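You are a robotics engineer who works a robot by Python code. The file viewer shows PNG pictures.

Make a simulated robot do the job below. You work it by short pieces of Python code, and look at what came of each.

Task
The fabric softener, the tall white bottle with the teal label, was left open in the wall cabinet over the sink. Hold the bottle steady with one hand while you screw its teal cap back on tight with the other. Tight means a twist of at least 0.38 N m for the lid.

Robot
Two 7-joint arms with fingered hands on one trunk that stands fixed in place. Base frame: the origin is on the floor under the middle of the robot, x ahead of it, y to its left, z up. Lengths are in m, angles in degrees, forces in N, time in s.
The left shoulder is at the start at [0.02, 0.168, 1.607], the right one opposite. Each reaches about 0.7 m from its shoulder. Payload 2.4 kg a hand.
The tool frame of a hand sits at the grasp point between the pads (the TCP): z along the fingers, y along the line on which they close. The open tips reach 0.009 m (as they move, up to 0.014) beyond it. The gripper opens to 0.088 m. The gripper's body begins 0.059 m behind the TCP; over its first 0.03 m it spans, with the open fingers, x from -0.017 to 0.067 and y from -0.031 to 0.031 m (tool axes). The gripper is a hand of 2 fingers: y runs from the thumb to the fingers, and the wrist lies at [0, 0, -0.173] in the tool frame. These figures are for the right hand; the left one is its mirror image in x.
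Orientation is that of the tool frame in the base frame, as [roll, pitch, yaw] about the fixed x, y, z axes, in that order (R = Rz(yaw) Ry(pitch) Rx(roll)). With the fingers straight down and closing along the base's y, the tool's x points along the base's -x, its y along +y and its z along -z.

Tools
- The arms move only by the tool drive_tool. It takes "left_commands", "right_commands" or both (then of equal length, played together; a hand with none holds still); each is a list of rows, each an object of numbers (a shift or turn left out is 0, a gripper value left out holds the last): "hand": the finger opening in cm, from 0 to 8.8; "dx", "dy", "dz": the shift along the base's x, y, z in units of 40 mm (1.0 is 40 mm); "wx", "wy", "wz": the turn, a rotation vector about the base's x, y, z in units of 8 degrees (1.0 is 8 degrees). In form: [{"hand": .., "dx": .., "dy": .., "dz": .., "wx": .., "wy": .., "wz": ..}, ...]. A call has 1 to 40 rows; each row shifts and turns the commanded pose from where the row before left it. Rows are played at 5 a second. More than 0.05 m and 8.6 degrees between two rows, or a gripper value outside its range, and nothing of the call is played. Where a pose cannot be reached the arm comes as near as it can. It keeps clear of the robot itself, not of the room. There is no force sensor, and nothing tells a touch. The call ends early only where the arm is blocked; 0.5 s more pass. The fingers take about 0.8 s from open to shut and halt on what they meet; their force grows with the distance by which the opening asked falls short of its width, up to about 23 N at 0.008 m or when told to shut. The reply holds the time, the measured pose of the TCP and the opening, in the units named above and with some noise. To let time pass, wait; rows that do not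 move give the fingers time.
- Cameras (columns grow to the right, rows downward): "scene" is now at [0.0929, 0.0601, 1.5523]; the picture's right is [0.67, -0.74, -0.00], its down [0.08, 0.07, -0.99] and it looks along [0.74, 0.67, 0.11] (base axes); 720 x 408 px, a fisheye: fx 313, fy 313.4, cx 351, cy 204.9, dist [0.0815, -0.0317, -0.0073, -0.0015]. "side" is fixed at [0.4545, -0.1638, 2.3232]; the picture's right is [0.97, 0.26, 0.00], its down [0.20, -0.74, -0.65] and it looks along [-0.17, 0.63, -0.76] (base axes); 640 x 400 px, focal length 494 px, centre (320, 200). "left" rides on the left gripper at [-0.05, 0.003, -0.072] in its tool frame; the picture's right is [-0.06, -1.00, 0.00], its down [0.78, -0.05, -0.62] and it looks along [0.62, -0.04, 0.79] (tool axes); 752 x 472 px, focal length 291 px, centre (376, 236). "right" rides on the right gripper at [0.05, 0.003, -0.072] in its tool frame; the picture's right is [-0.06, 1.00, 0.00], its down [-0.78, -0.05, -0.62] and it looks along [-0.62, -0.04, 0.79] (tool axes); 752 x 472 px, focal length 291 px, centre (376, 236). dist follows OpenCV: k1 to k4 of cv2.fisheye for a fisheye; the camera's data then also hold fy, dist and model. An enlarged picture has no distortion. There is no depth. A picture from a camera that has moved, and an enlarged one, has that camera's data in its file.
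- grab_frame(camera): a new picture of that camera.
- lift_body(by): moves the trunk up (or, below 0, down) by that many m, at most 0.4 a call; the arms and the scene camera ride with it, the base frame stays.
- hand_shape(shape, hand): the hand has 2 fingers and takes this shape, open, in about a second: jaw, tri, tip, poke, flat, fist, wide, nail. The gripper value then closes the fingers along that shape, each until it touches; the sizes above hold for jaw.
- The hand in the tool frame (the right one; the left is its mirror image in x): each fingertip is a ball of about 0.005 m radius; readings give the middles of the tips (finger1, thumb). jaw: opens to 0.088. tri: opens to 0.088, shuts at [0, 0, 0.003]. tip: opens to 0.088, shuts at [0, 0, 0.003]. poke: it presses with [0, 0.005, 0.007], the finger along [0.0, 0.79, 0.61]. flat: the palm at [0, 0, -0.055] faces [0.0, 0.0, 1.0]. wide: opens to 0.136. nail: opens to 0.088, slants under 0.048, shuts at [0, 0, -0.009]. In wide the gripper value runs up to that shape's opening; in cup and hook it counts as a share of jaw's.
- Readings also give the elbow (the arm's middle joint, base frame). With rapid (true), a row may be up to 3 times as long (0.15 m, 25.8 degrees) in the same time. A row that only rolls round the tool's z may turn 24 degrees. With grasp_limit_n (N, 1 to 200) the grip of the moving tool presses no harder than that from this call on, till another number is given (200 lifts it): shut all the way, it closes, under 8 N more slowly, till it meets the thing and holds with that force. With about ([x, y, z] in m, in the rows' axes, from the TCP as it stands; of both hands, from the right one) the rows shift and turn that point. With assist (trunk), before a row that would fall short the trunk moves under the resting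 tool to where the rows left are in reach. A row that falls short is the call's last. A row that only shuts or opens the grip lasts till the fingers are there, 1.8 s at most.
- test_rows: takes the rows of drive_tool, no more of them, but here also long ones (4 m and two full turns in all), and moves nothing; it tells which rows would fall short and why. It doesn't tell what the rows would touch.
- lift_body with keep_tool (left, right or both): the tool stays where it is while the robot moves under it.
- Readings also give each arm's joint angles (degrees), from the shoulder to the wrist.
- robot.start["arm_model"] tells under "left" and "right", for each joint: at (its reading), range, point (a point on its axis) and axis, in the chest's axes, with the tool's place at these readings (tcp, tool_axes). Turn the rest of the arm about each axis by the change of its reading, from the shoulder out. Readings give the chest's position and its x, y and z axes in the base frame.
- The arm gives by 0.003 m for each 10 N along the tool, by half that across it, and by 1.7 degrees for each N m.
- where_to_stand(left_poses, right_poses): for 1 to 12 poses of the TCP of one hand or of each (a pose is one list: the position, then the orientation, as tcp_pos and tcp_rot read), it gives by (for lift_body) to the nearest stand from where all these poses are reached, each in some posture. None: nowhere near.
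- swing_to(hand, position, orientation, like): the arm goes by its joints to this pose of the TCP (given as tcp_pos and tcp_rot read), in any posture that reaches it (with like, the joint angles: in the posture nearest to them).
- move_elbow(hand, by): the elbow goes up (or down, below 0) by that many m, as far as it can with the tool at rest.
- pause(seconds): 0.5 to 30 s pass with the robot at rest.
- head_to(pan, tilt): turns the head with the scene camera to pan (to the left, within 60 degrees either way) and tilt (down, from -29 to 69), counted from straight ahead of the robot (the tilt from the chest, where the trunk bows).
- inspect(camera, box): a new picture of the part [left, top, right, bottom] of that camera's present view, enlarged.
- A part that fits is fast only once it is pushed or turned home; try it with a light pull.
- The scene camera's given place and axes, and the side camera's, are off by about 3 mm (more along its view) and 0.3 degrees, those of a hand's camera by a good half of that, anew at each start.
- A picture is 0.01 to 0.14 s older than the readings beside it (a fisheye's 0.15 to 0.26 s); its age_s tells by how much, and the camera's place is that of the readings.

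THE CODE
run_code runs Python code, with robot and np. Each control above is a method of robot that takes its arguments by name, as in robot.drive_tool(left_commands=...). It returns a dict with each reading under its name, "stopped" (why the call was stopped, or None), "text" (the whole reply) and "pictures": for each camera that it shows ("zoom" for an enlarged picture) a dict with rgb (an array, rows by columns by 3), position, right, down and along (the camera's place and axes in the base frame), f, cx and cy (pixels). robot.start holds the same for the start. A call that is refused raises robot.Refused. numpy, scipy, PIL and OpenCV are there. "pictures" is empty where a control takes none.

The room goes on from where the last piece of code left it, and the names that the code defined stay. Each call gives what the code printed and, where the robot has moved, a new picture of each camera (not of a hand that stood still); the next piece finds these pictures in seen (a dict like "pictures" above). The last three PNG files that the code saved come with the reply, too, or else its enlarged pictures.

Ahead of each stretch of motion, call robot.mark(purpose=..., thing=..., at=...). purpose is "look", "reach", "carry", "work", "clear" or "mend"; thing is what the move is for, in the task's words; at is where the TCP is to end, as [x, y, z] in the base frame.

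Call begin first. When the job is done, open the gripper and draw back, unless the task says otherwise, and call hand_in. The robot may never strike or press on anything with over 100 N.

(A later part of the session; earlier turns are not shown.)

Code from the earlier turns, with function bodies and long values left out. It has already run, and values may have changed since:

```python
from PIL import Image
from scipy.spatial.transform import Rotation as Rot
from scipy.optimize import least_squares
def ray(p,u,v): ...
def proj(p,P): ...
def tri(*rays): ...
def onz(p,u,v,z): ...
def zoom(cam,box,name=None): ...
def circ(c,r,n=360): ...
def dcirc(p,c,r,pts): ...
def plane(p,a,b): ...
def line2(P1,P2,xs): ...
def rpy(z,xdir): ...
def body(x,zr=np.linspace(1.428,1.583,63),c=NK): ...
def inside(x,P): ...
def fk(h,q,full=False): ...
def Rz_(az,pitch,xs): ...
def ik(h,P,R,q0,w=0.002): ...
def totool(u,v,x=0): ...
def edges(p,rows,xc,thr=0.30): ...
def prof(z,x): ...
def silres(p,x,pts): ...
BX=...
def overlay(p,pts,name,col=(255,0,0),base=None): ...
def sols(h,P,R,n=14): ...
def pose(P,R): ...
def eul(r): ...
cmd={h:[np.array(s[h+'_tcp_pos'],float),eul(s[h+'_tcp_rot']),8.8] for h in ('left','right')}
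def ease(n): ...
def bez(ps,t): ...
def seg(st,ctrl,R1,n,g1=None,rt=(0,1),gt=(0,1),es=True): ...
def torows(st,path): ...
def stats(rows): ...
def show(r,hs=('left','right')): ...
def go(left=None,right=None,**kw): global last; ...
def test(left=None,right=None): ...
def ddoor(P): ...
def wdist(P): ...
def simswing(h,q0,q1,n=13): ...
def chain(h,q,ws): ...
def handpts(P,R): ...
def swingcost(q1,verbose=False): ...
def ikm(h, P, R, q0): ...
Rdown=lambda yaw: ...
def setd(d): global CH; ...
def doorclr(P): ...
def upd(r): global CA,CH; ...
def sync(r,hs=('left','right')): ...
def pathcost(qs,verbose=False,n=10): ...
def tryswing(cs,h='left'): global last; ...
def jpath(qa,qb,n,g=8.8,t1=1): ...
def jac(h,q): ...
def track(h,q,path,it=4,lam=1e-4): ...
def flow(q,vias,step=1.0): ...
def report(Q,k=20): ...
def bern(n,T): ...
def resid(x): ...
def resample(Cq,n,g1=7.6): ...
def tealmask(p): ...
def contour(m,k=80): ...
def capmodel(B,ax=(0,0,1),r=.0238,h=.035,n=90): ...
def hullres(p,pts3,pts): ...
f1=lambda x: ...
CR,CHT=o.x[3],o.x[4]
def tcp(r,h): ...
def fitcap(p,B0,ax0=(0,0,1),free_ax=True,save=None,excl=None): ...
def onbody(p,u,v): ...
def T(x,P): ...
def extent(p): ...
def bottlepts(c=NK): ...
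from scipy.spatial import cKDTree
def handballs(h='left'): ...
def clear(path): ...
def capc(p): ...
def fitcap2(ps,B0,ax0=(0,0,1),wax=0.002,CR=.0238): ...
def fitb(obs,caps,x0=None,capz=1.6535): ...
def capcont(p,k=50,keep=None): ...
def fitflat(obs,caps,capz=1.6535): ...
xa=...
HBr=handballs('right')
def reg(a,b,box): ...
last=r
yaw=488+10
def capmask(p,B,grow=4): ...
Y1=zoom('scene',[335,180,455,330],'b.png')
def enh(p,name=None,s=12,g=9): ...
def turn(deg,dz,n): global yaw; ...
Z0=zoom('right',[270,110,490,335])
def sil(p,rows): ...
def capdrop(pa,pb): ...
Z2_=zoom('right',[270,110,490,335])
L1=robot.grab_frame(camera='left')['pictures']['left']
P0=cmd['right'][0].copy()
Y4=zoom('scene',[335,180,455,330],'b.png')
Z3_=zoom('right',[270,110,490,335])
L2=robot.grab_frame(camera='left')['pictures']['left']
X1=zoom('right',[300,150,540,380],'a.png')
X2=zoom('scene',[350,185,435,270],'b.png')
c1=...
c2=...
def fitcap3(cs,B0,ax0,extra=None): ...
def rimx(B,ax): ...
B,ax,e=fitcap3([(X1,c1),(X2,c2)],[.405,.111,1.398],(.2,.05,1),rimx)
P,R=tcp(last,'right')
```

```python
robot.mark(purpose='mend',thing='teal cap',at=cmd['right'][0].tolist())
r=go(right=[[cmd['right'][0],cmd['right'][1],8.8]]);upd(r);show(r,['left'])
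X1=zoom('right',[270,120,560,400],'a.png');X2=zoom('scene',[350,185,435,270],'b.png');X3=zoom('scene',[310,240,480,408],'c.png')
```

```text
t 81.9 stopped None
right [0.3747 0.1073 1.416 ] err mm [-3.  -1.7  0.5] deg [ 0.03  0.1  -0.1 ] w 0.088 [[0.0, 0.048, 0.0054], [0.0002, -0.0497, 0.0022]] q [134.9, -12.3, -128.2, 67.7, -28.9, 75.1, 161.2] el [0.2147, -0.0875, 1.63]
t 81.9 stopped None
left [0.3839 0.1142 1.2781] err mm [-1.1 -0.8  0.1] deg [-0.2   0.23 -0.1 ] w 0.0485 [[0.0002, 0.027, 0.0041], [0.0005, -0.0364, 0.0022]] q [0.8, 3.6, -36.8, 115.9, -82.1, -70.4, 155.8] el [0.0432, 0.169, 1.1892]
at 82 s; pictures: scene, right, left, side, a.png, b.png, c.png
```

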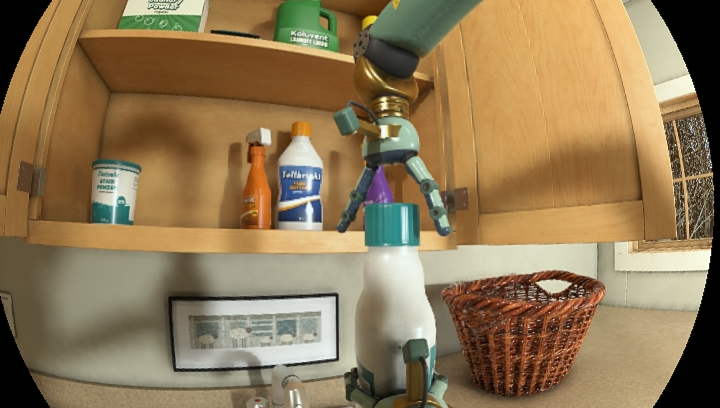

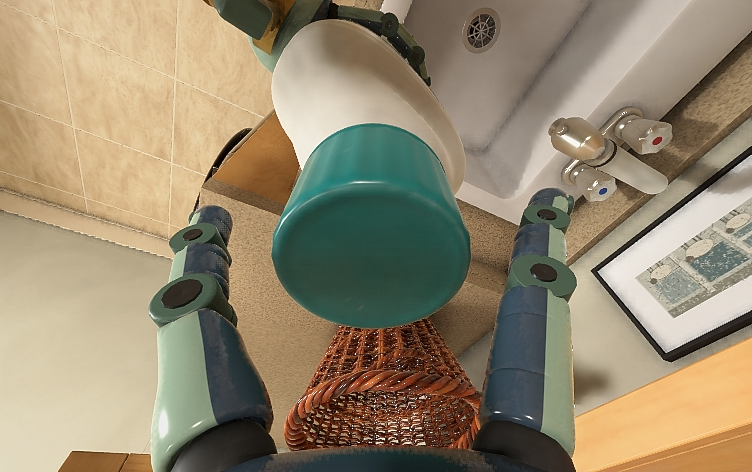

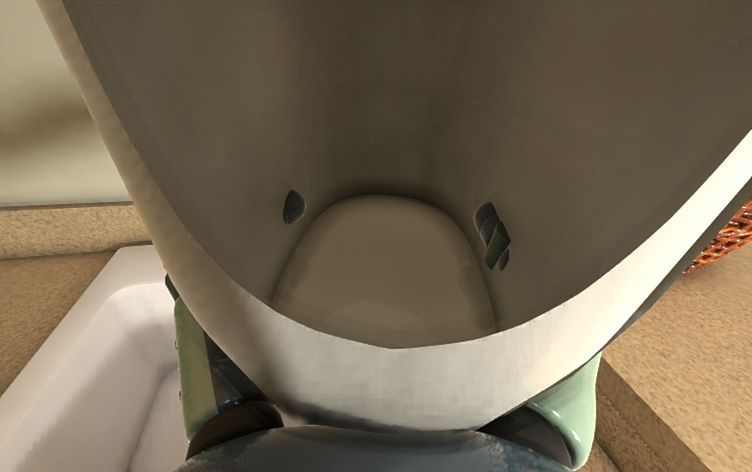

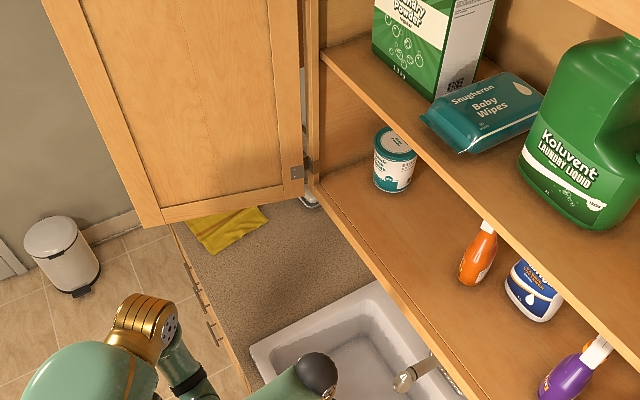

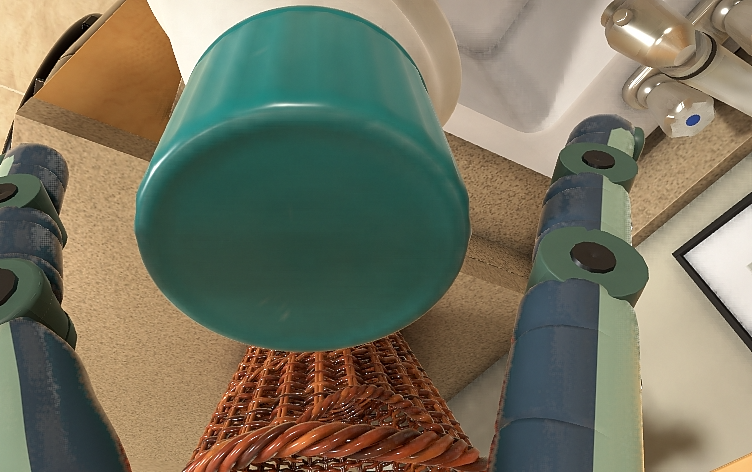

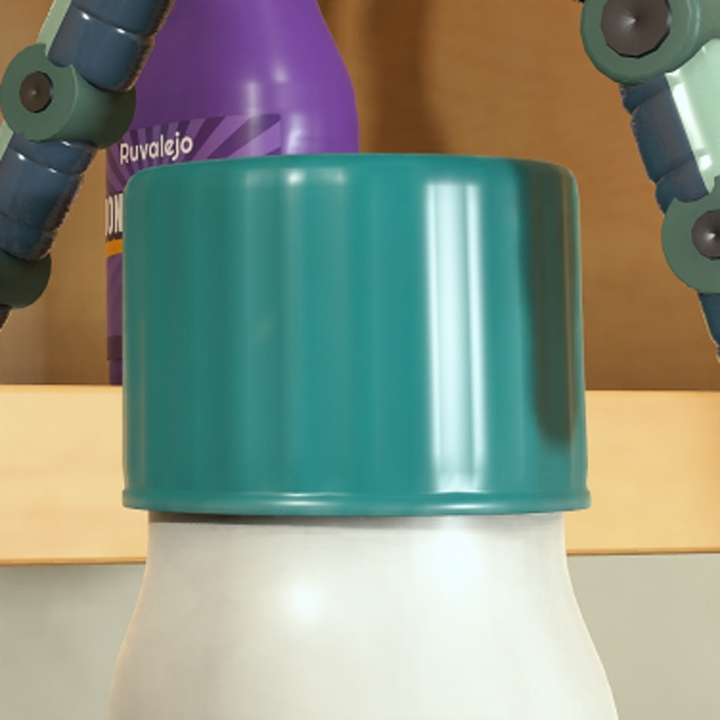

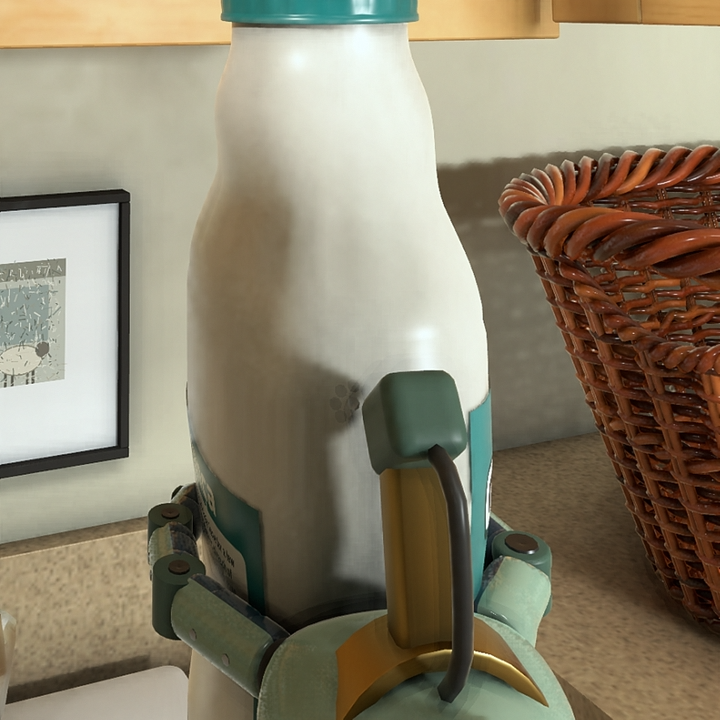

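```python
P,R=tcp(last,'right')
Bn,axn,e=fitcap2([(X1,capmask(X1,np.array([.3745,.107,1.399])))],[.3745,.107,1.399],wax=10,CR=.0238);print(Bn.round(4),e,'in tool',(R.T@(Bn-P)).round(4))
def markang(p,uv,B):
    M=onz(p,*uv,B[2]+CHT)-B;return round(np.degrees(np.arctan2(M[1],M[0])),1),round(np.hypot(*M[:2]),4)
def capin(p,B0):
    return fitcap2([(p,capmask(p,np.array(B0)))],B0,wax=10,CR=.0238)[0]
Ba=capin(Z0,[.375,.1076,1.404]);Bb=capin(Z2_,[.377,.107,1.401])
print('start',markang(Z0,(262,355),Ba),'at 250',markang(Z2_,(263,361),Bb),'now',markang(X1,(288,303),Bn))
Y5=zoom('scene',[335,180,455,330]);print(capdrop(Y1,Y5))
enh(X1,'a.png')
for i in range(4):
    g=robot.grab_frame(camera='right');print([k for k in g.keys()][:6],g.get('right_tcp_rot'),g['pictures']['right']['right'])
```

```text
[0.3741 0.1062 1.4016] 7.707460616281073e-05 in tool [ 0.0003 -0.0012  0.0144]
start (np.float64(-119.2), np.float64(0.0132)) at 250 (np.float64(-6.7), np.float64(0.0133)) now (np.float64(-32.4), np.float64(0.0105))
{'body': (5, 12), 'cap': np.float64(28.0), 'drop_mm': np.float64(3.07)}
['stopped', 'text', 'taken', 'pictures'] None [3.378e-01 9.412e-01 1.000e-04]
['stopped', 'text', 'taken', 'pictures'] None [3.378e-01 9.412e-01 1.000e-04]
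['stopped', 'text', 'taken', 'pictures'] None [3.378e-01 9.412e-01 1.000e-04]
['stopped', 'text', 'taken', 'pictures'] None [3.378e-01 9.412e-01 1.000e-04]
at 82 s; pictures: a.png
```

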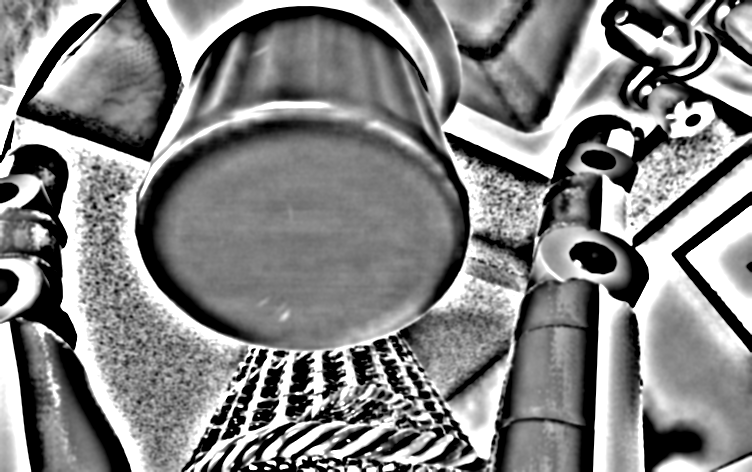

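```python
P0=cmd['right'][0].copy()
robot.mark(purpose='reach',thing='teal cap',at=P0.tolist())
ys=yaw+np.cumsum([12,22,23.5,23.5,23.5,20,11.5]);p=[[P0,Rdown(y),8.8] for y in ys];yaw=ys[-1]
P1=P0+[-.0004,-.0004,-.0005];yaw+=2
p+=[[P1,Rdown(yaw),6.4]]
r=go(right=p);upd(r);print(yaw)
X1=zoom('right',[270,110,490,335]);P,R=tcp(last,'right');Bn=capin(X1,[.3745,.107,1.4015]);print(Bn.round(4),'in tool',(R.T@(Bn-P)).round(4));enh(X1,'a.png');
```

```text
t 84.0 stopped None
right [0.3733 0.1048 1.4142] err mm [-4.  -3.8 -0.8] deg [-0.07  0.31 -0.2 ] w 0.0739 [[0.0001, 0.0385, 0.0045], [0.0, -0.041, 0.0038]] q [120.1, -4.8, -104.2, 68.1, -56.2, 87.2, 36.4] el [0.2568, -0.1151, 1.5853]
302.0
[0.3767 0.1059 1.4011] in tool [ 0.0009 -0.0035  0.0131]
at 84 s; pictures: scene, right, side, a.png
```

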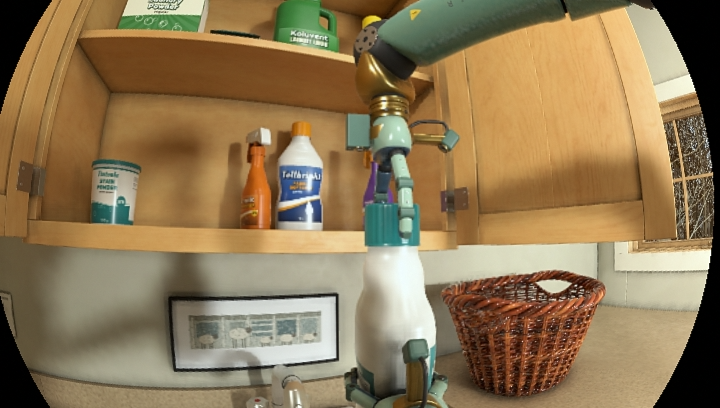

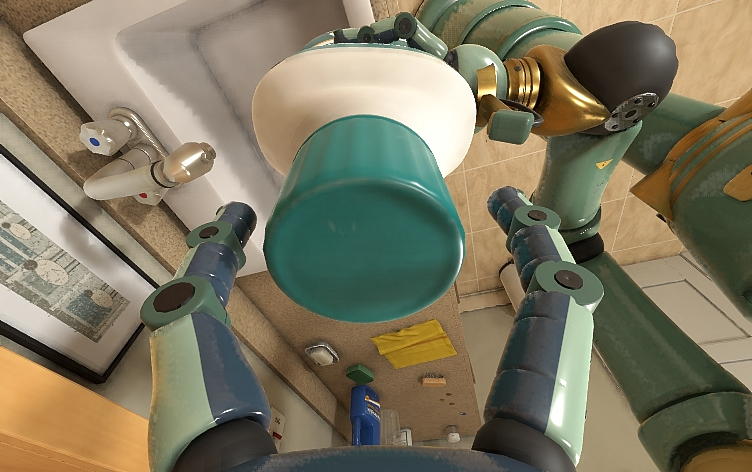

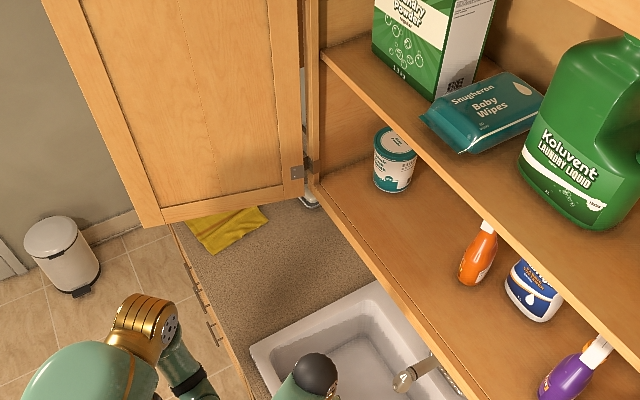

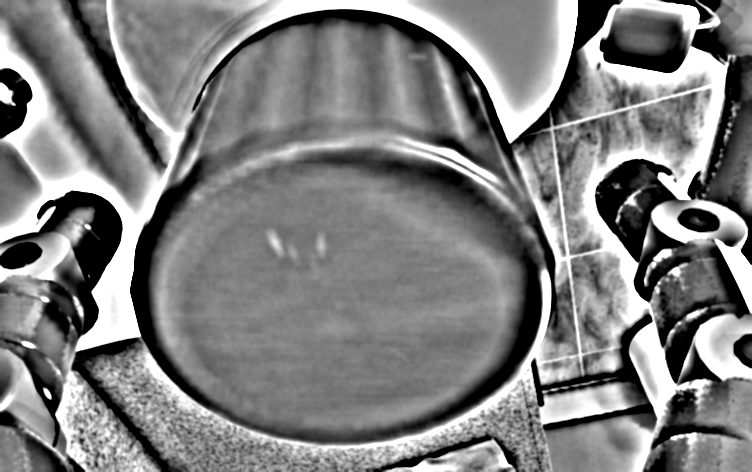

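```python
P1=cmd['right'][0]+[.0027,.001,.001]
r=go(right=[[P1,Rdown(yaw),6.4],[P1,Rdown(yaw),0.0]],grasp_limit_n=200);upd(r);show(r,['left'])
def yerr(r,h): return round(float(np.degrees(Rot.from_matrix(eul(r[h+'_tcp_rot'])@cmd[h][1].T).as_rotvec())[2]),2)
def state(r):
    z=zoom('right',[270,110,490,335]);l=robot.grab_frame(camera='left')['pictures']['left'];P,R=tcp(r,'right')
    return dict(r=r,z=z,l=l,yaw=yaw,er=yerr(r,'right'),el=yerr(r,'left'),cap=(R.T@(capin(z,[.376,.107,1.4015])-P)).round(4))
log=[state(r)]
robot.mark(purpose='work',thing='teal cap',at=P1.tolist())
def twist(steps):
    global yaw
    p=[]
    for d in steps: yaw-=d;p.append([cmd['right'][0].copy(),Rdown(yaw),0.0])
    r=go(right=p);upd(r);show(r,['left']);log.append(state(r))
    for k in log: print(k['yaw'],'R',k['er'],'L',k['el'],k['cap'],k['r']['right_grip_width'])
    Image.fromarray(np.vstack([enh(log[0]['z']),enh(log[-1]['z'])])).save('a.png');Image.fromarray(np.vstack([log[0]['l']['rgb'],log[-1]['l']['rgb']])).save('b.png')
twist([2,2,2])
```

```text
t 85.5 stopped None
right [0.3772 0.107  1.4166] err mm [-2.8 -2.6  0.6] deg [-0.07  0.31 -0.3 ] w 0.0414 [[-0.0001, 0.0232, 0.0026], [0.0002, -0.0286, 0.0034]] q [119.8, -5.4, -104.2, 66.7, -56.2, 87.6, 35.8] el [0.2563, -0.1174, 1.5872]
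t 85.5 stopped None
left [0.3841 0.1141 1.2785] err mm [-0.9 -0.9  0.5] deg [-0.26  0.19 -0.1 ] w 0.0482 [[0.0002, 0.027, 0.0041], [0.0005, -0.0364, 0.0022]] q [0.8, 3.7, -36.8, 116.0, -82.1, -70.3, 155.9] el [0.0474, 0.1685, 1.19]
t 87.1 stopped None
right [0.3761 0.1068 1.4159] err mm [-3.9 -2.8 -0.1] deg [-0.13  0.27  0.8 ] w 0.0416 [[-0.0001, 0.0232, 0.0026], [0.0002, -0.0286, 0.0034]] q [120.1, -5.8, -104.9, 66.2, -55.6, 87.5, 40.4] el [0.2544, -0.1158, 1.5881]
t 87.1 stopped None
left [0.3839 0.1138 1.278 ] err mm [-1.1 -1.2  0. ] deg [-0.24  0.2  -0.2 ] w 0.0479 [[0.0002, 0.027, 0.0041], [0.0005, -0.0364, 0.0022]] q [0.7, 3.8, -36.9, 116.1, -82.0, -70.1, 155.9] el [0.0456, 0.1644, 1.19]
302.0 R -0.3 L -0.1 [-0.0003 -0.0026  0.0161] 0.0414
296.0 R 0.8 L -0.2 [ 0.0004 -0.0033  0.0155] 0.0416
at 87 s; pictures: scene, right, side, a.png, b.png
```

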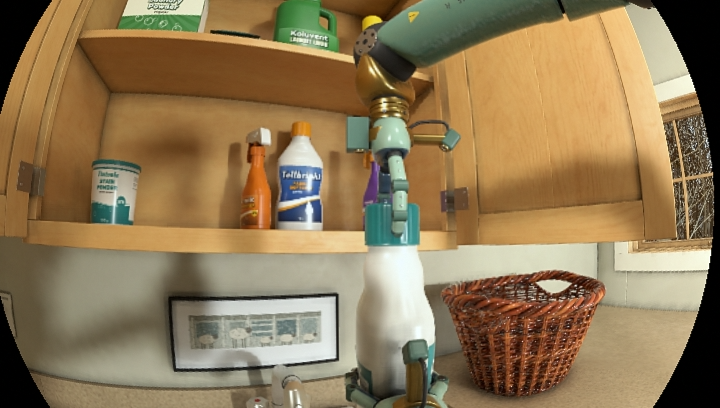

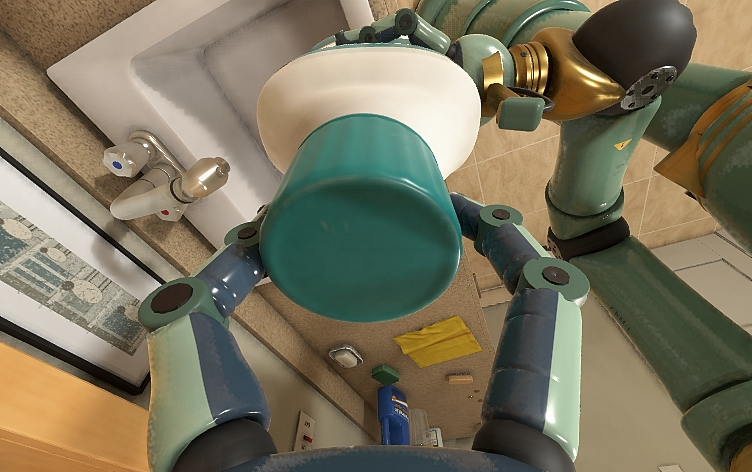

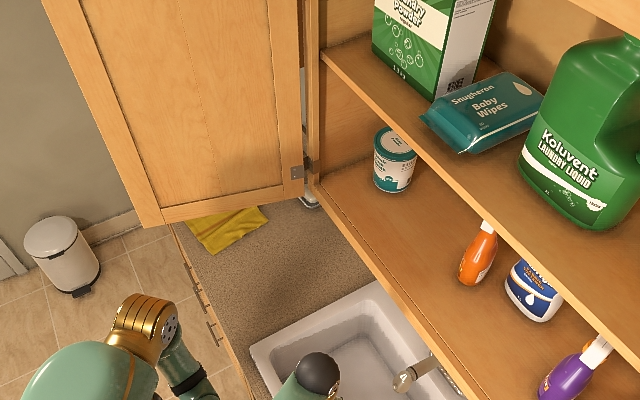

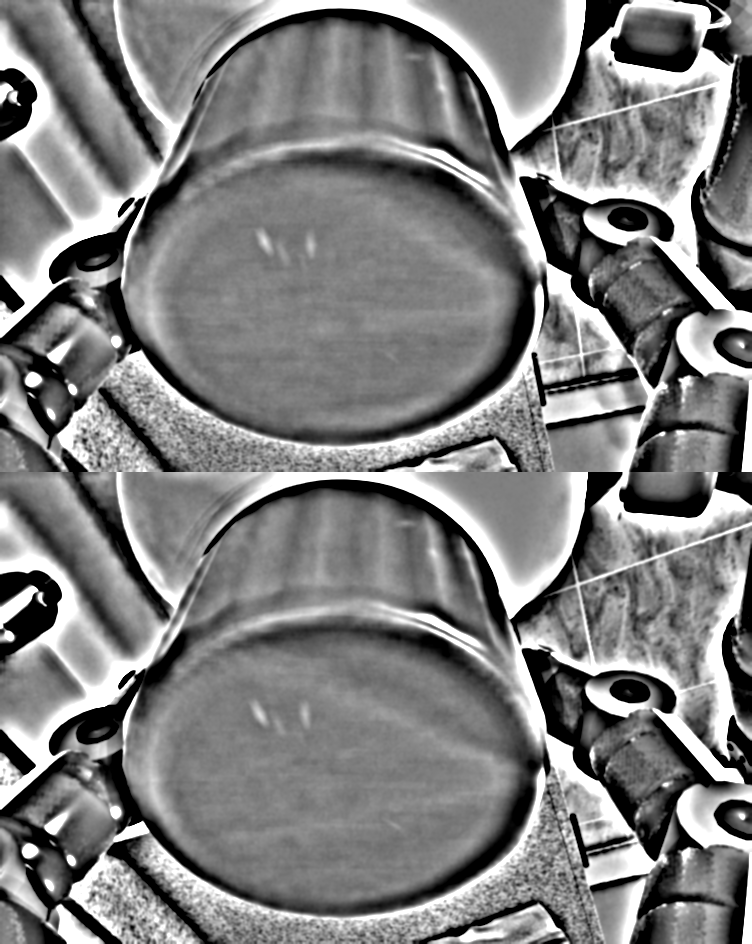

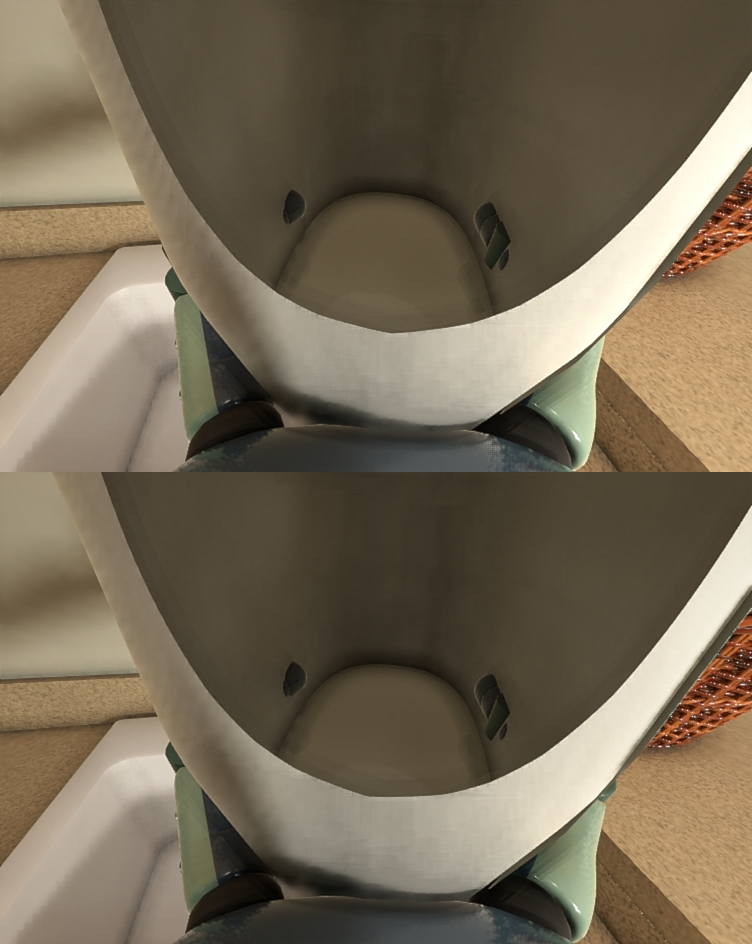

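```python
twist([2,2])
for k in log: print(k['r']['right_joint angles'],k['r']['left_joint angles'],k['r']['left_tcp_rot'])
print('left background shift px',[reg(log[0]['l'],k['l'],(0,190,128,382)) for k in log[1:]])
```

```text
t 87.8 stopped None
right [0.3782 0.1073 1.4162] err mm [-1.8 -2.3  0.2] deg [0.26 0.43 0.8 ] w 0.0415 [[-0.0001, 0.0232, 0.0026], [0.0002, -0.0286, 0.0034]] q [120.2, -5.7, -105.2, 66.2, -55.1, 87.0, 44.0] el [0.2552, -0.1133, 1.5875]
t 87.8 stopped None
left [0.3839 0.1133 1.278 ] err mm [-1.1 -1.7  0. ] deg [-0.15  0.26 -0.4 ] w 0.0479 [[0.0002, 0.027, 0.0041], [0.0005, -0.0364, 0.0022]] q [0.7, 3.9, -36.9, 116.1, -81.8, -70.0, 155.8] el [0.0453, 0.1694, 1.1896]
302.0 R -0.3 L -0.1 [-0.0003 -0.0026  0.0161] 0.0414
296.0 R 0.8 L -0.2 [ 0.0004 -0.0033  0.0155] 0.0416
292.0 R 0.8 L -0.4 [0.0009 0.0002 0.0151] 0.0415
[119.8, -5.4, -104.2, 66.7, -56.2, 87.6, 35.8] [0.8, 3.7, -36.8, 116.0, -82.1, -70.3, 155.9] [-1.7, 85.9, 30.2]
[120.1, -5.8, -104.9, 66.2, -55.6, 87.5, 40.4] [0.7, 3.8, -36.9, 116.1, -82.0, -70.1, 155.9] [-1.4, 85.9, 30.4]
[120.2, -5.7, -105.2, 66.2, -55.1, 87.0, 44.0] [0.7, 3.9, -36.9, 116.1, -81.8, -70.0, 155.8] [0.2, 85.9, 31.8]
left background shift px [array([-2.01,  0.63]), array([-3.85,  1.13])]
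at 88 s; pictures: scene, right, side, a.png, b.png
```

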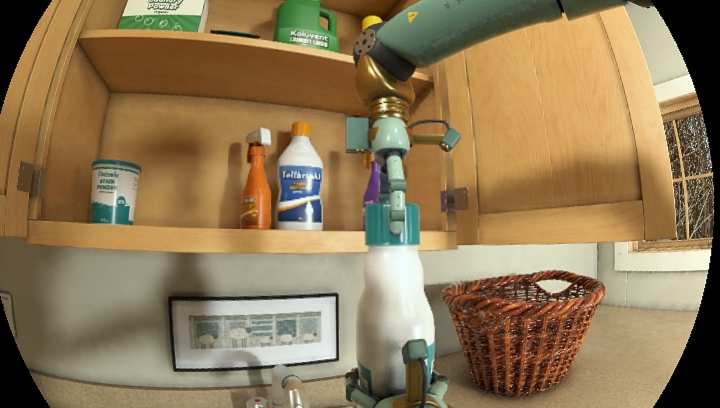

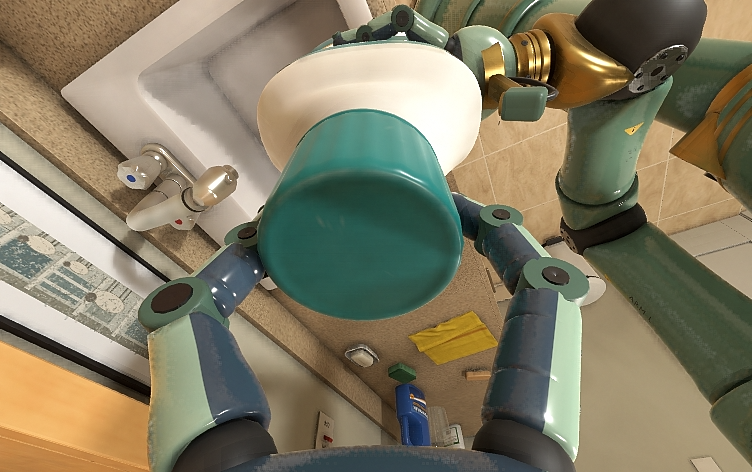

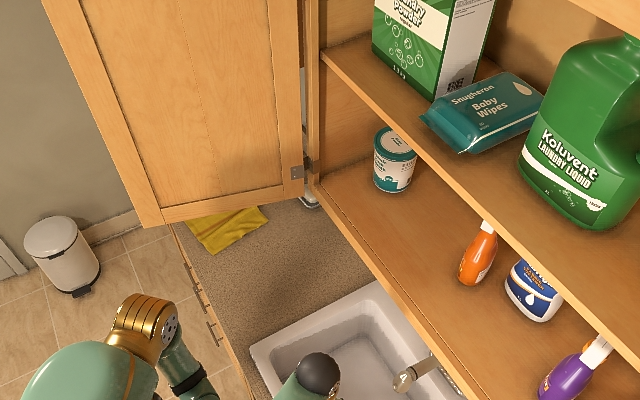

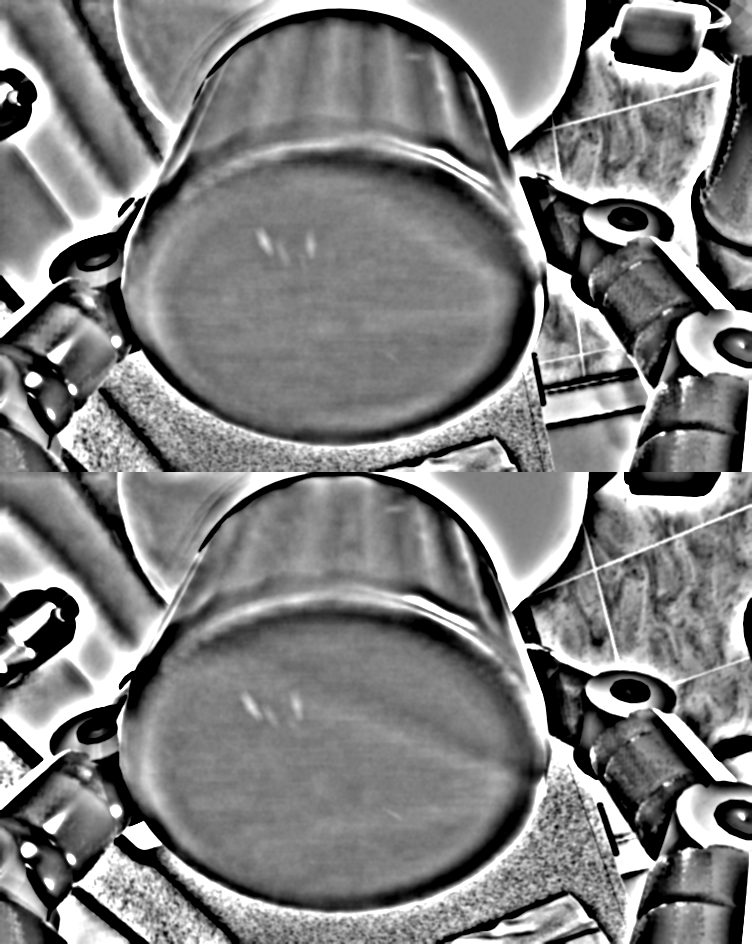

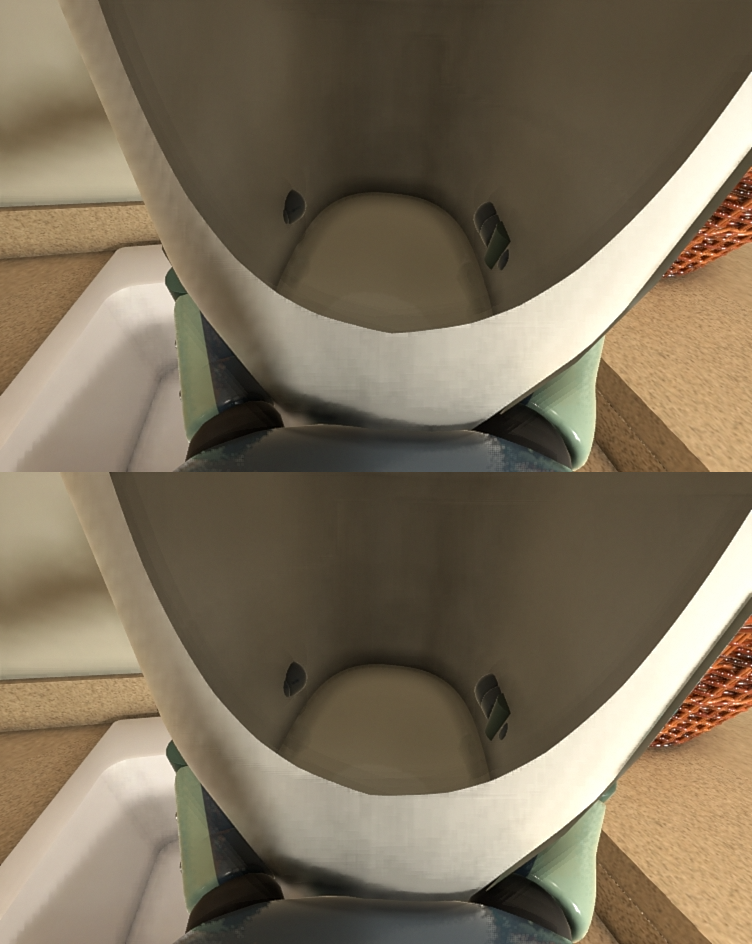

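```python
P0=cmd['right'][0].copy();Rq=cmd['right'][1]
robot.mark(purpose='clear',thing='teal cap',at=(P0+[0,0,.06]).tolist())
p=[[P0,Rq,8.0]]+seg([P0,Rq,8.0],[P0+[-.002,-.004,.06]],Rq,5,8.8)
r=go(right=p);upd(r);show(r,['left'])
X1=zoom('right',[280,40,470,230]);X2=zoom('scene',[350,185,435,270]);Y6=zoom('scene',[335,180,455,330],'b.png');X3=zoom('scene',[310,240,480,408],'c.png')
B,ax,e=fitcap2([(X1,None),(X2,None)],[.376,.107,1.40],CR=.0243);print(B.round(4),np.degrees(ax[:2]).round(1),e)
print(capdrop(Y1,Y6));enh(X1,'a.png');
```

```text
t 91.0 stopped None
right [0.3766 0.105  1.4762] err mm [-1.4 -0.6  0.2] deg [0.3  0.34 0.  ] w 0.0857 [[-0.0005, 0.049, 0.0033], [0.0, -0.0501, 0.0029]] q [125.1, -7.3, -101.7, 57.2, -52.2, 96.0, 41.0] el [0.24, -0.108, 1.6103]
t 91.0 stopped None
left [0.3848 0.1139 1.2781] err mm [-0.2 -1.1  0.1] deg [-0.19  0.24  0.1 ] w 0.0488 [[-0.0003, 0.0285, 0.0042], [-0.0005, -0.0355, 0.0026]] q [0.8, 3.7, -36.8, 115.9, -82.1, -70.3, 155.9] el [0.0473, 0.1712, 1.1897]
[0.381  0.1088 1.3991] [0.8 0.8] 0.00021786930640674745
{'body': (2, 14), 'cap': np.float64(30.1), 'drop_mm': np.float64(3.09)}
at 91 s; pictures: scene, right, side, b.png, c.png, a.png
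```

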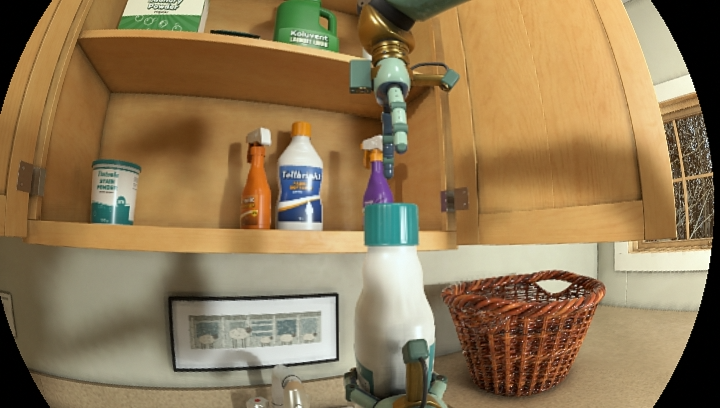

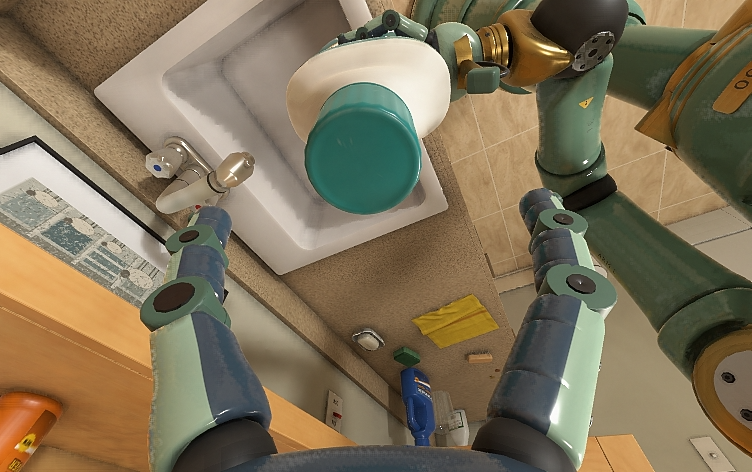

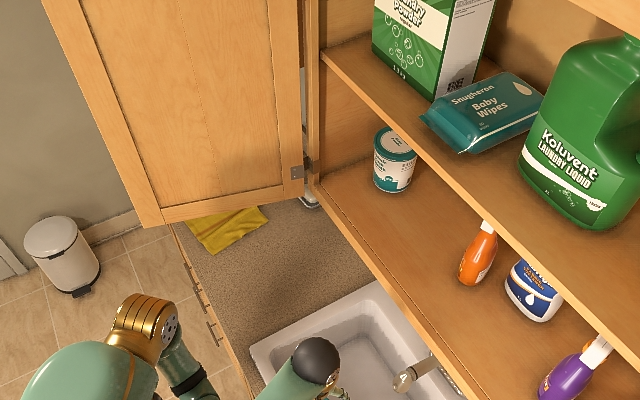

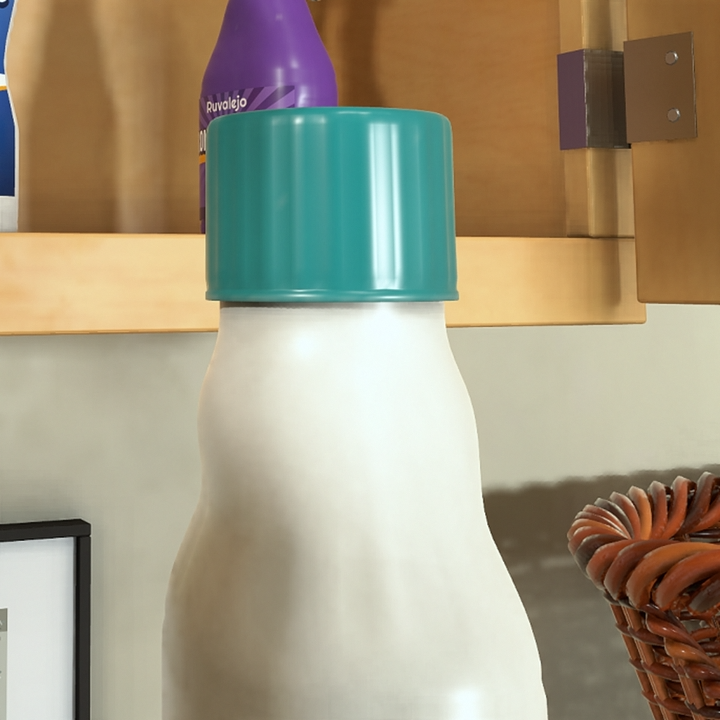

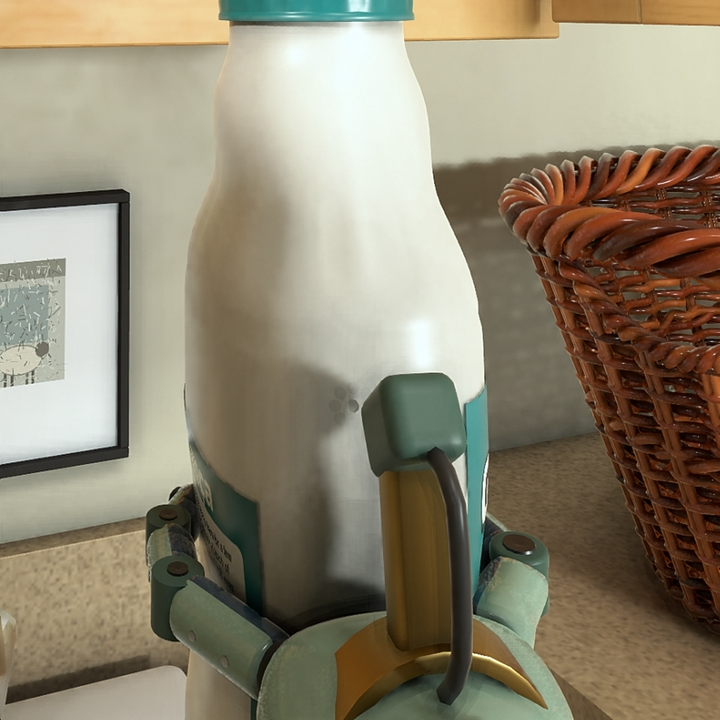

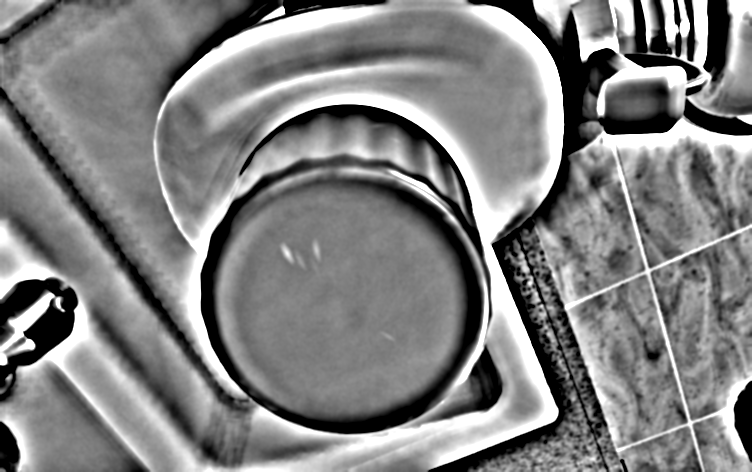

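```python
Rp=Rz_(99,-4.2,-1);axT0=np.array([0,-.0035,-.007])
GP=np.array([.4624,.4915,0])-Rp@axT0;GP[2]=1.5295;HP=GP+[0,0,.019]
P0=cmd['left'][0].copy();NR=32
pl=seg(cmd['left'],[P0+[0.01,.02,.03],[.41,.18,1.45],[.47,.26,1.625],HP+[.006,-.06,.02],HP],Rp,NR,rt=(.05,.88))
Pr=cmd['right'][0].copy();RE=np.array([.28,-.04,1.54])
pr=seg(cmd['right'],[Pr+[-.02,-.04,.04],RE],None,12);pr+=[pr[-1]]*(NR-12)
print(stats(torows(cmd['left'],pl)),stats(torows(cmd['right'],pr)))
P,R=tcp(last,'left')
bw=bottlepts(np.array([0,0,0.]))[::7];ang=np.radians(32-5-np.degrees(BX[0]));bw=bw@Rot.from_rotvec([0,0,ang]).as_matrix().T
bw=np.vstack([bw,bw[bw[:,2]<1.43]-[0,0,.006]])+np.array([.3806,.1075,1.3991-1.6504]);bpT=(bw-P)@R
out=[]
for (Pl,Rl,_),(Pq,Rq,_) in zip(pl,pr):
    Wb=Pl+bpT@Rl.T;wv=(Wb[:,0]+Wb[:,1])/2**.5
    dsh=np.hypot(np.maximum(0,.6-wv),np.maximum(0,Wb[:,2]-1.4195)).min()
    Wr=Pq+HBr[:,:3]@Rq.T;dr=(cKDTree(Wb).query(Wr)[0]-HBr[:,3]).min();out.append((round(float(dsh),3),round(float(dr),3),round(float(Wb[:,2].max()),3)))
print(out);print(GP)
_=test(pl+[[GP,Rp,0.]],pr+[pr[-1]])
```

```text
(32, np.float64(0.0278), np.float64(3.45)) (32, np.float64(0.0229), np.float64(0.0))
[(0.196, 0.036, 1.439), (0.194, 0.036, 1.442), (0.192, 0.037, 1.446), (0.189, 0.036, 1.452), (0.185, 0.039, 1.46), (0.18, 0.044, 1.469), (0.175, 0.06, 1.481), (0.168, 0.082, 1.496), (0.16, 0.107, 1.512), (0.151, 0.133, 1.531), (0.14, 0.153, 1.551), (0.128, 0.165, 1.573), (0.115, 0.172, 1.595), (0.1, 0.183, 1.617), (0.084, 0.199, 1.638), (0.067, 0.219, 1.657), (0.049, 0.24, 1.675), (0.031, 0.263, 1.69), (0.019, 0.286, 1.703), (0.024, 0.309, 1.712), (0.03, 0.33, 1.719), (0.034, 0.351, 1.723), (0.036, 0.37, 1.724), (0.035, 0.388, 1.724), (0.034, 0.405, 1.723), (0.032, 0.419, 1.72), (0.029, 0.431, 1.718), (0.026,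 0.442, 1.715), (0.024, 0.45, 1.712), (0.022, 0.457, 1.71), (0.02, 0.461, 1.708), (0.018, 0.465, 1.707)]
[0.45785099 0.49784773 1.5295    ]
(33, np.float64(0.0278), np.float64(3.45))
(33, np.float64(0.0229), np.float64(0.0))
every row is in reach
left fingertips at the last pose, as now bent (base frame): [[0.429, 0.497, 1.53], [0.491, 0.505, 1.53]]
right fingertips at the last pose, as now bent (base frame): [[0.232, -0.06, 1.537], [0.324, -0.023, 1.537]]
at 91 s; pictures: scene, side
```

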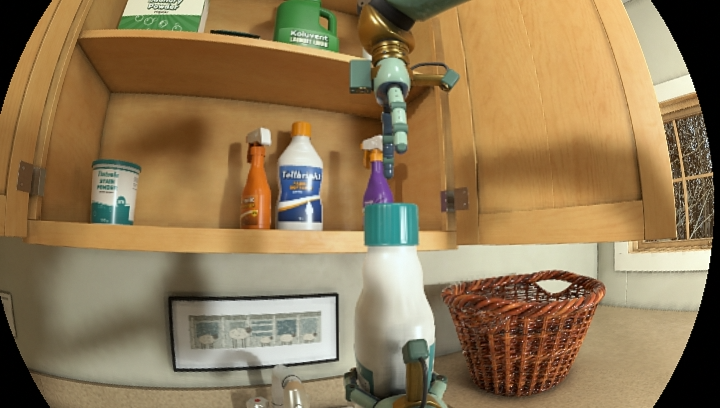

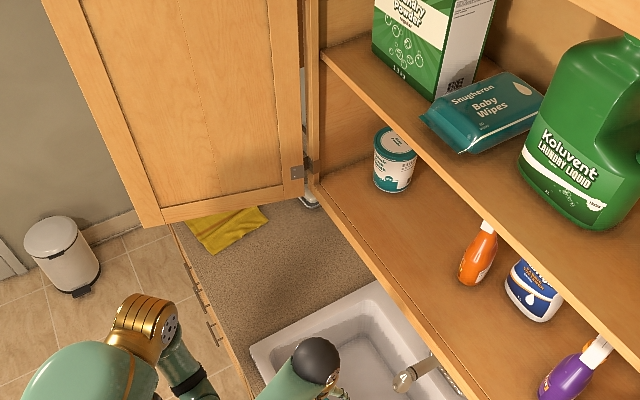

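```python
robot.mark(purpose='carry',thing='fabric softener bottle',at=GP.tolist())
r=go(left=pl,right=pr);upd(r)
W5=zoom('scene',[140,60,260,230],'a.png');W6=zoom('side',[355,135,455,275],'b.png');V8=zoom('scene',[165,60,235,130]);W7=zoom('side',[385,135,455,205],'c.png')
```

```text
t 98.5 stopped None
left [0.4572 0.4983 1.549 ] err mm [-0.7  0.5  0.5] deg [-0.3  -0.05  0.  ] w 0.0488 [[-0.0003, 0.0285, 0.0042], [-0.0005, -0.0355, 0.0026]] q [73.3, 17.8, 6.4, 53.1, -88.1, -79.0, 143.3] el [0.2754, 0.2526, 1.409]
right [ 0.2767 -0.0416  1.5402] err mm [-3.3 -1.6  0.2] deg [0.3  0.34 0.  ] w 0.0857 [[-0.0005, 0.049, 0.0033], [0.0, -0.0501, 0.0029]] q [141.6, 28.0, -97.5, 99.4, -42.3, 99.2, 50.5] el [0.1794, -0.2718, 1.6533]
at 99 s; pictures: scene, right, left, side, a.png, b.png, c.png
```

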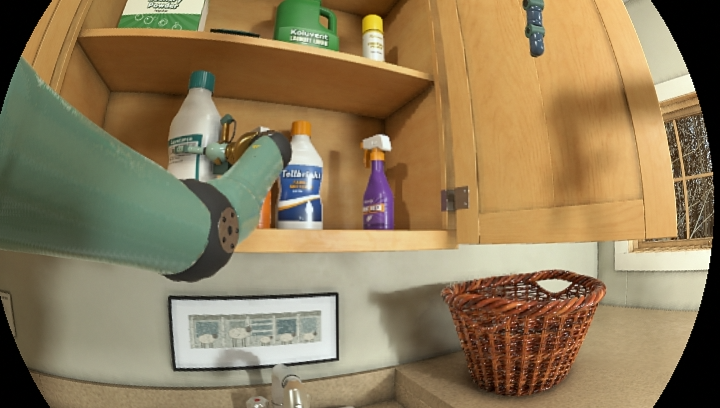

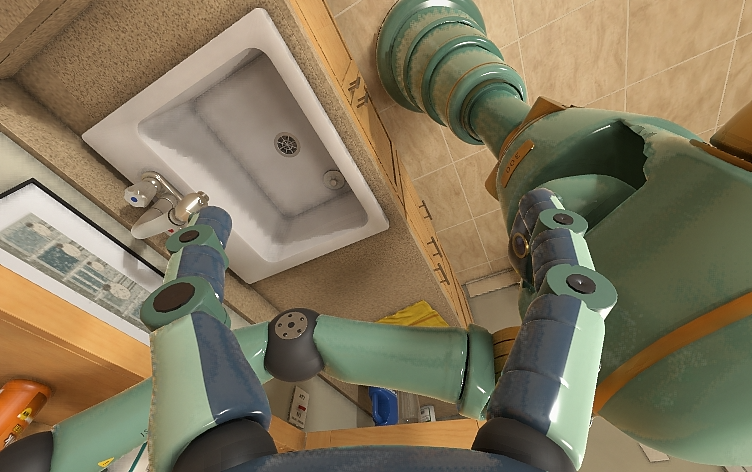

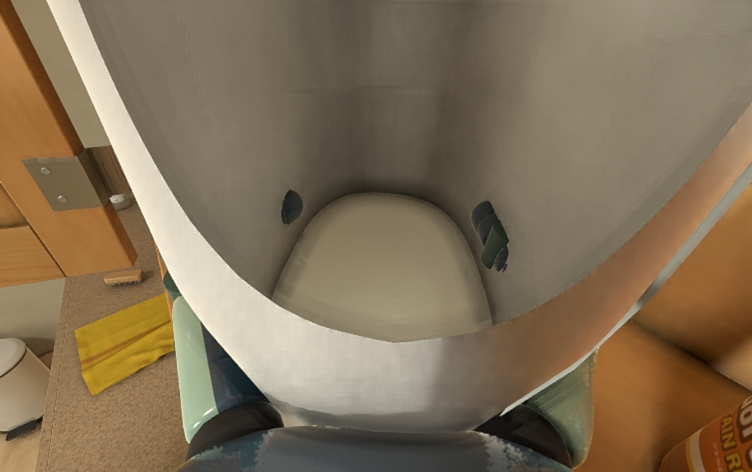

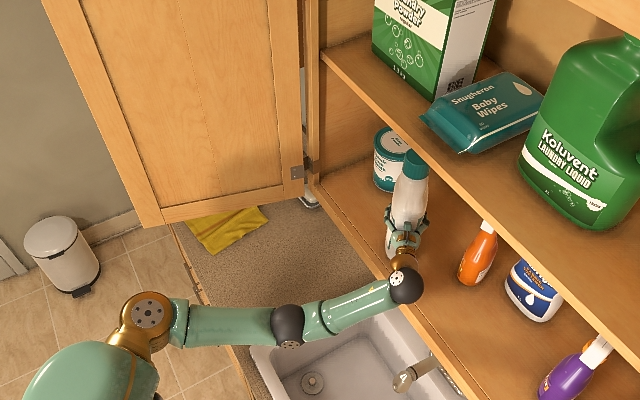

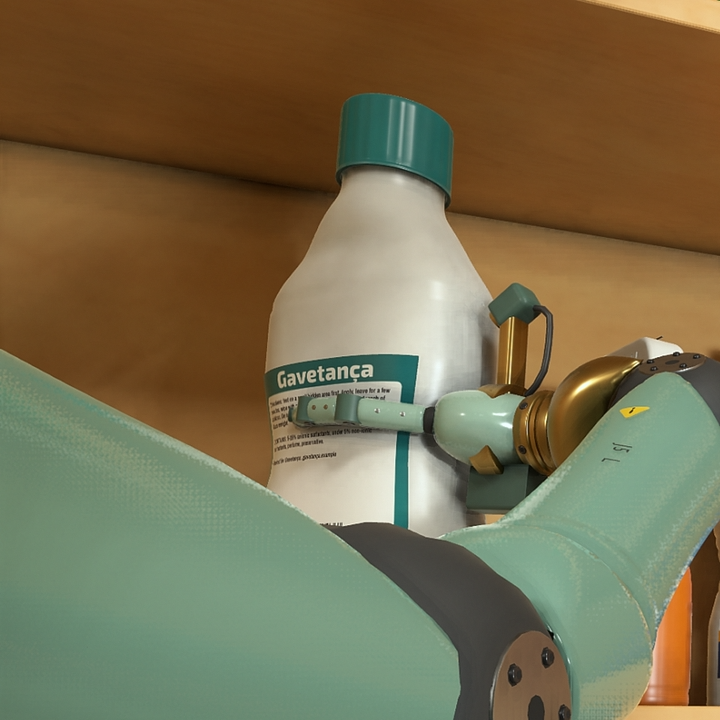

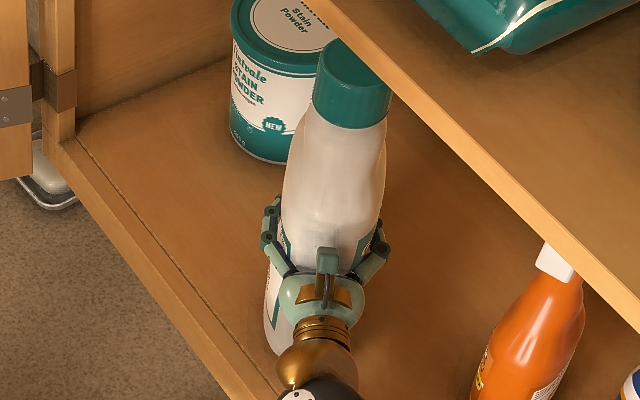

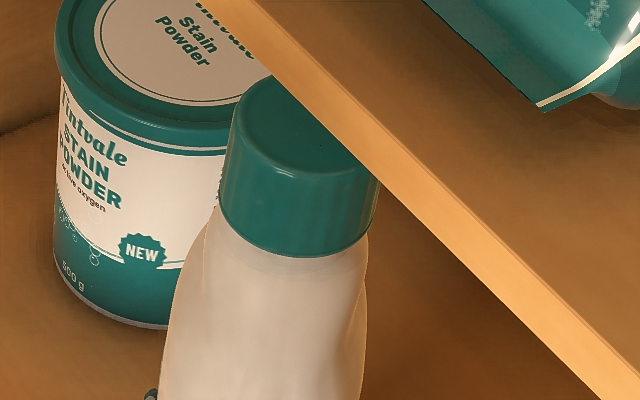

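```python
xc=fitb([(W5,'TR',(419,356)),(W5,'G',(277,379)),(W5,'a',(373,372)),(W5,'pk',(274,462)),(W5,'ex',(336,455)),(W6,'BR',(275,325))],[(V8,None),(W7,np.array([(218,198),(226,160),(234,120),(231,227),(262,250),(303,258),(343,252),(369,230),(379,190)],float))],capz=1.6504)
print('relative to the standing fit: tilt',np.degrees((Rot.from_rotvec(xc[3:]-1)*Rot.from_rotvec(xa[3:]-1).inv()).as_rotvec()).round(1),'height mm',round((xc[2]-xa[2])*1000,1))
hgt=xc[2]-xa[2]
dz=float(np.clip(hgt,.016,.023))+.001
P0=cmd['left'][0].copy()
r=go(left=seg(cmd['left'],[P0-[0,0,dz]],Rp,8));upd(r)
W8=zoom('scene',[140,60,260,230],'a.png');W9=zoom('side',[355,135,455,275],'b.png');V9=zoom('scene',[165,60,235,130]);W10=zoom('side',[385,135,455,205],'c.png')
```

```text
shift [-0.2  0.3 19.6] rot [ 0.8  0.9 -7.8] lowest 1.438 [-0.8  0.1 -1.   0.5 -0.3 -1.6 -0.7  4.2  0.4  1.4  1.4  2.3]
relative to the standing fit: tilt [ 0.7  0.1 -7.3] height mm 20.1
t 100.4 stopped None
left [0.4569 0.4972 1.5272] err mm [-1.  -0.6 -0.2] deg [-0.19 -0.1  -0.  ] w 0.0492 [[-0.0003, 0.0285, 0.0042], [-0.0005, -0.0355, 0.0026]] q [69.9, 17.6, 6.7, 54.8, -87.8, -79.4, 144.9] el [0.2711, 0.2536, 1.3965]
at 100 s; pictures: scene, left, side, a.png, b.png, c.png
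```

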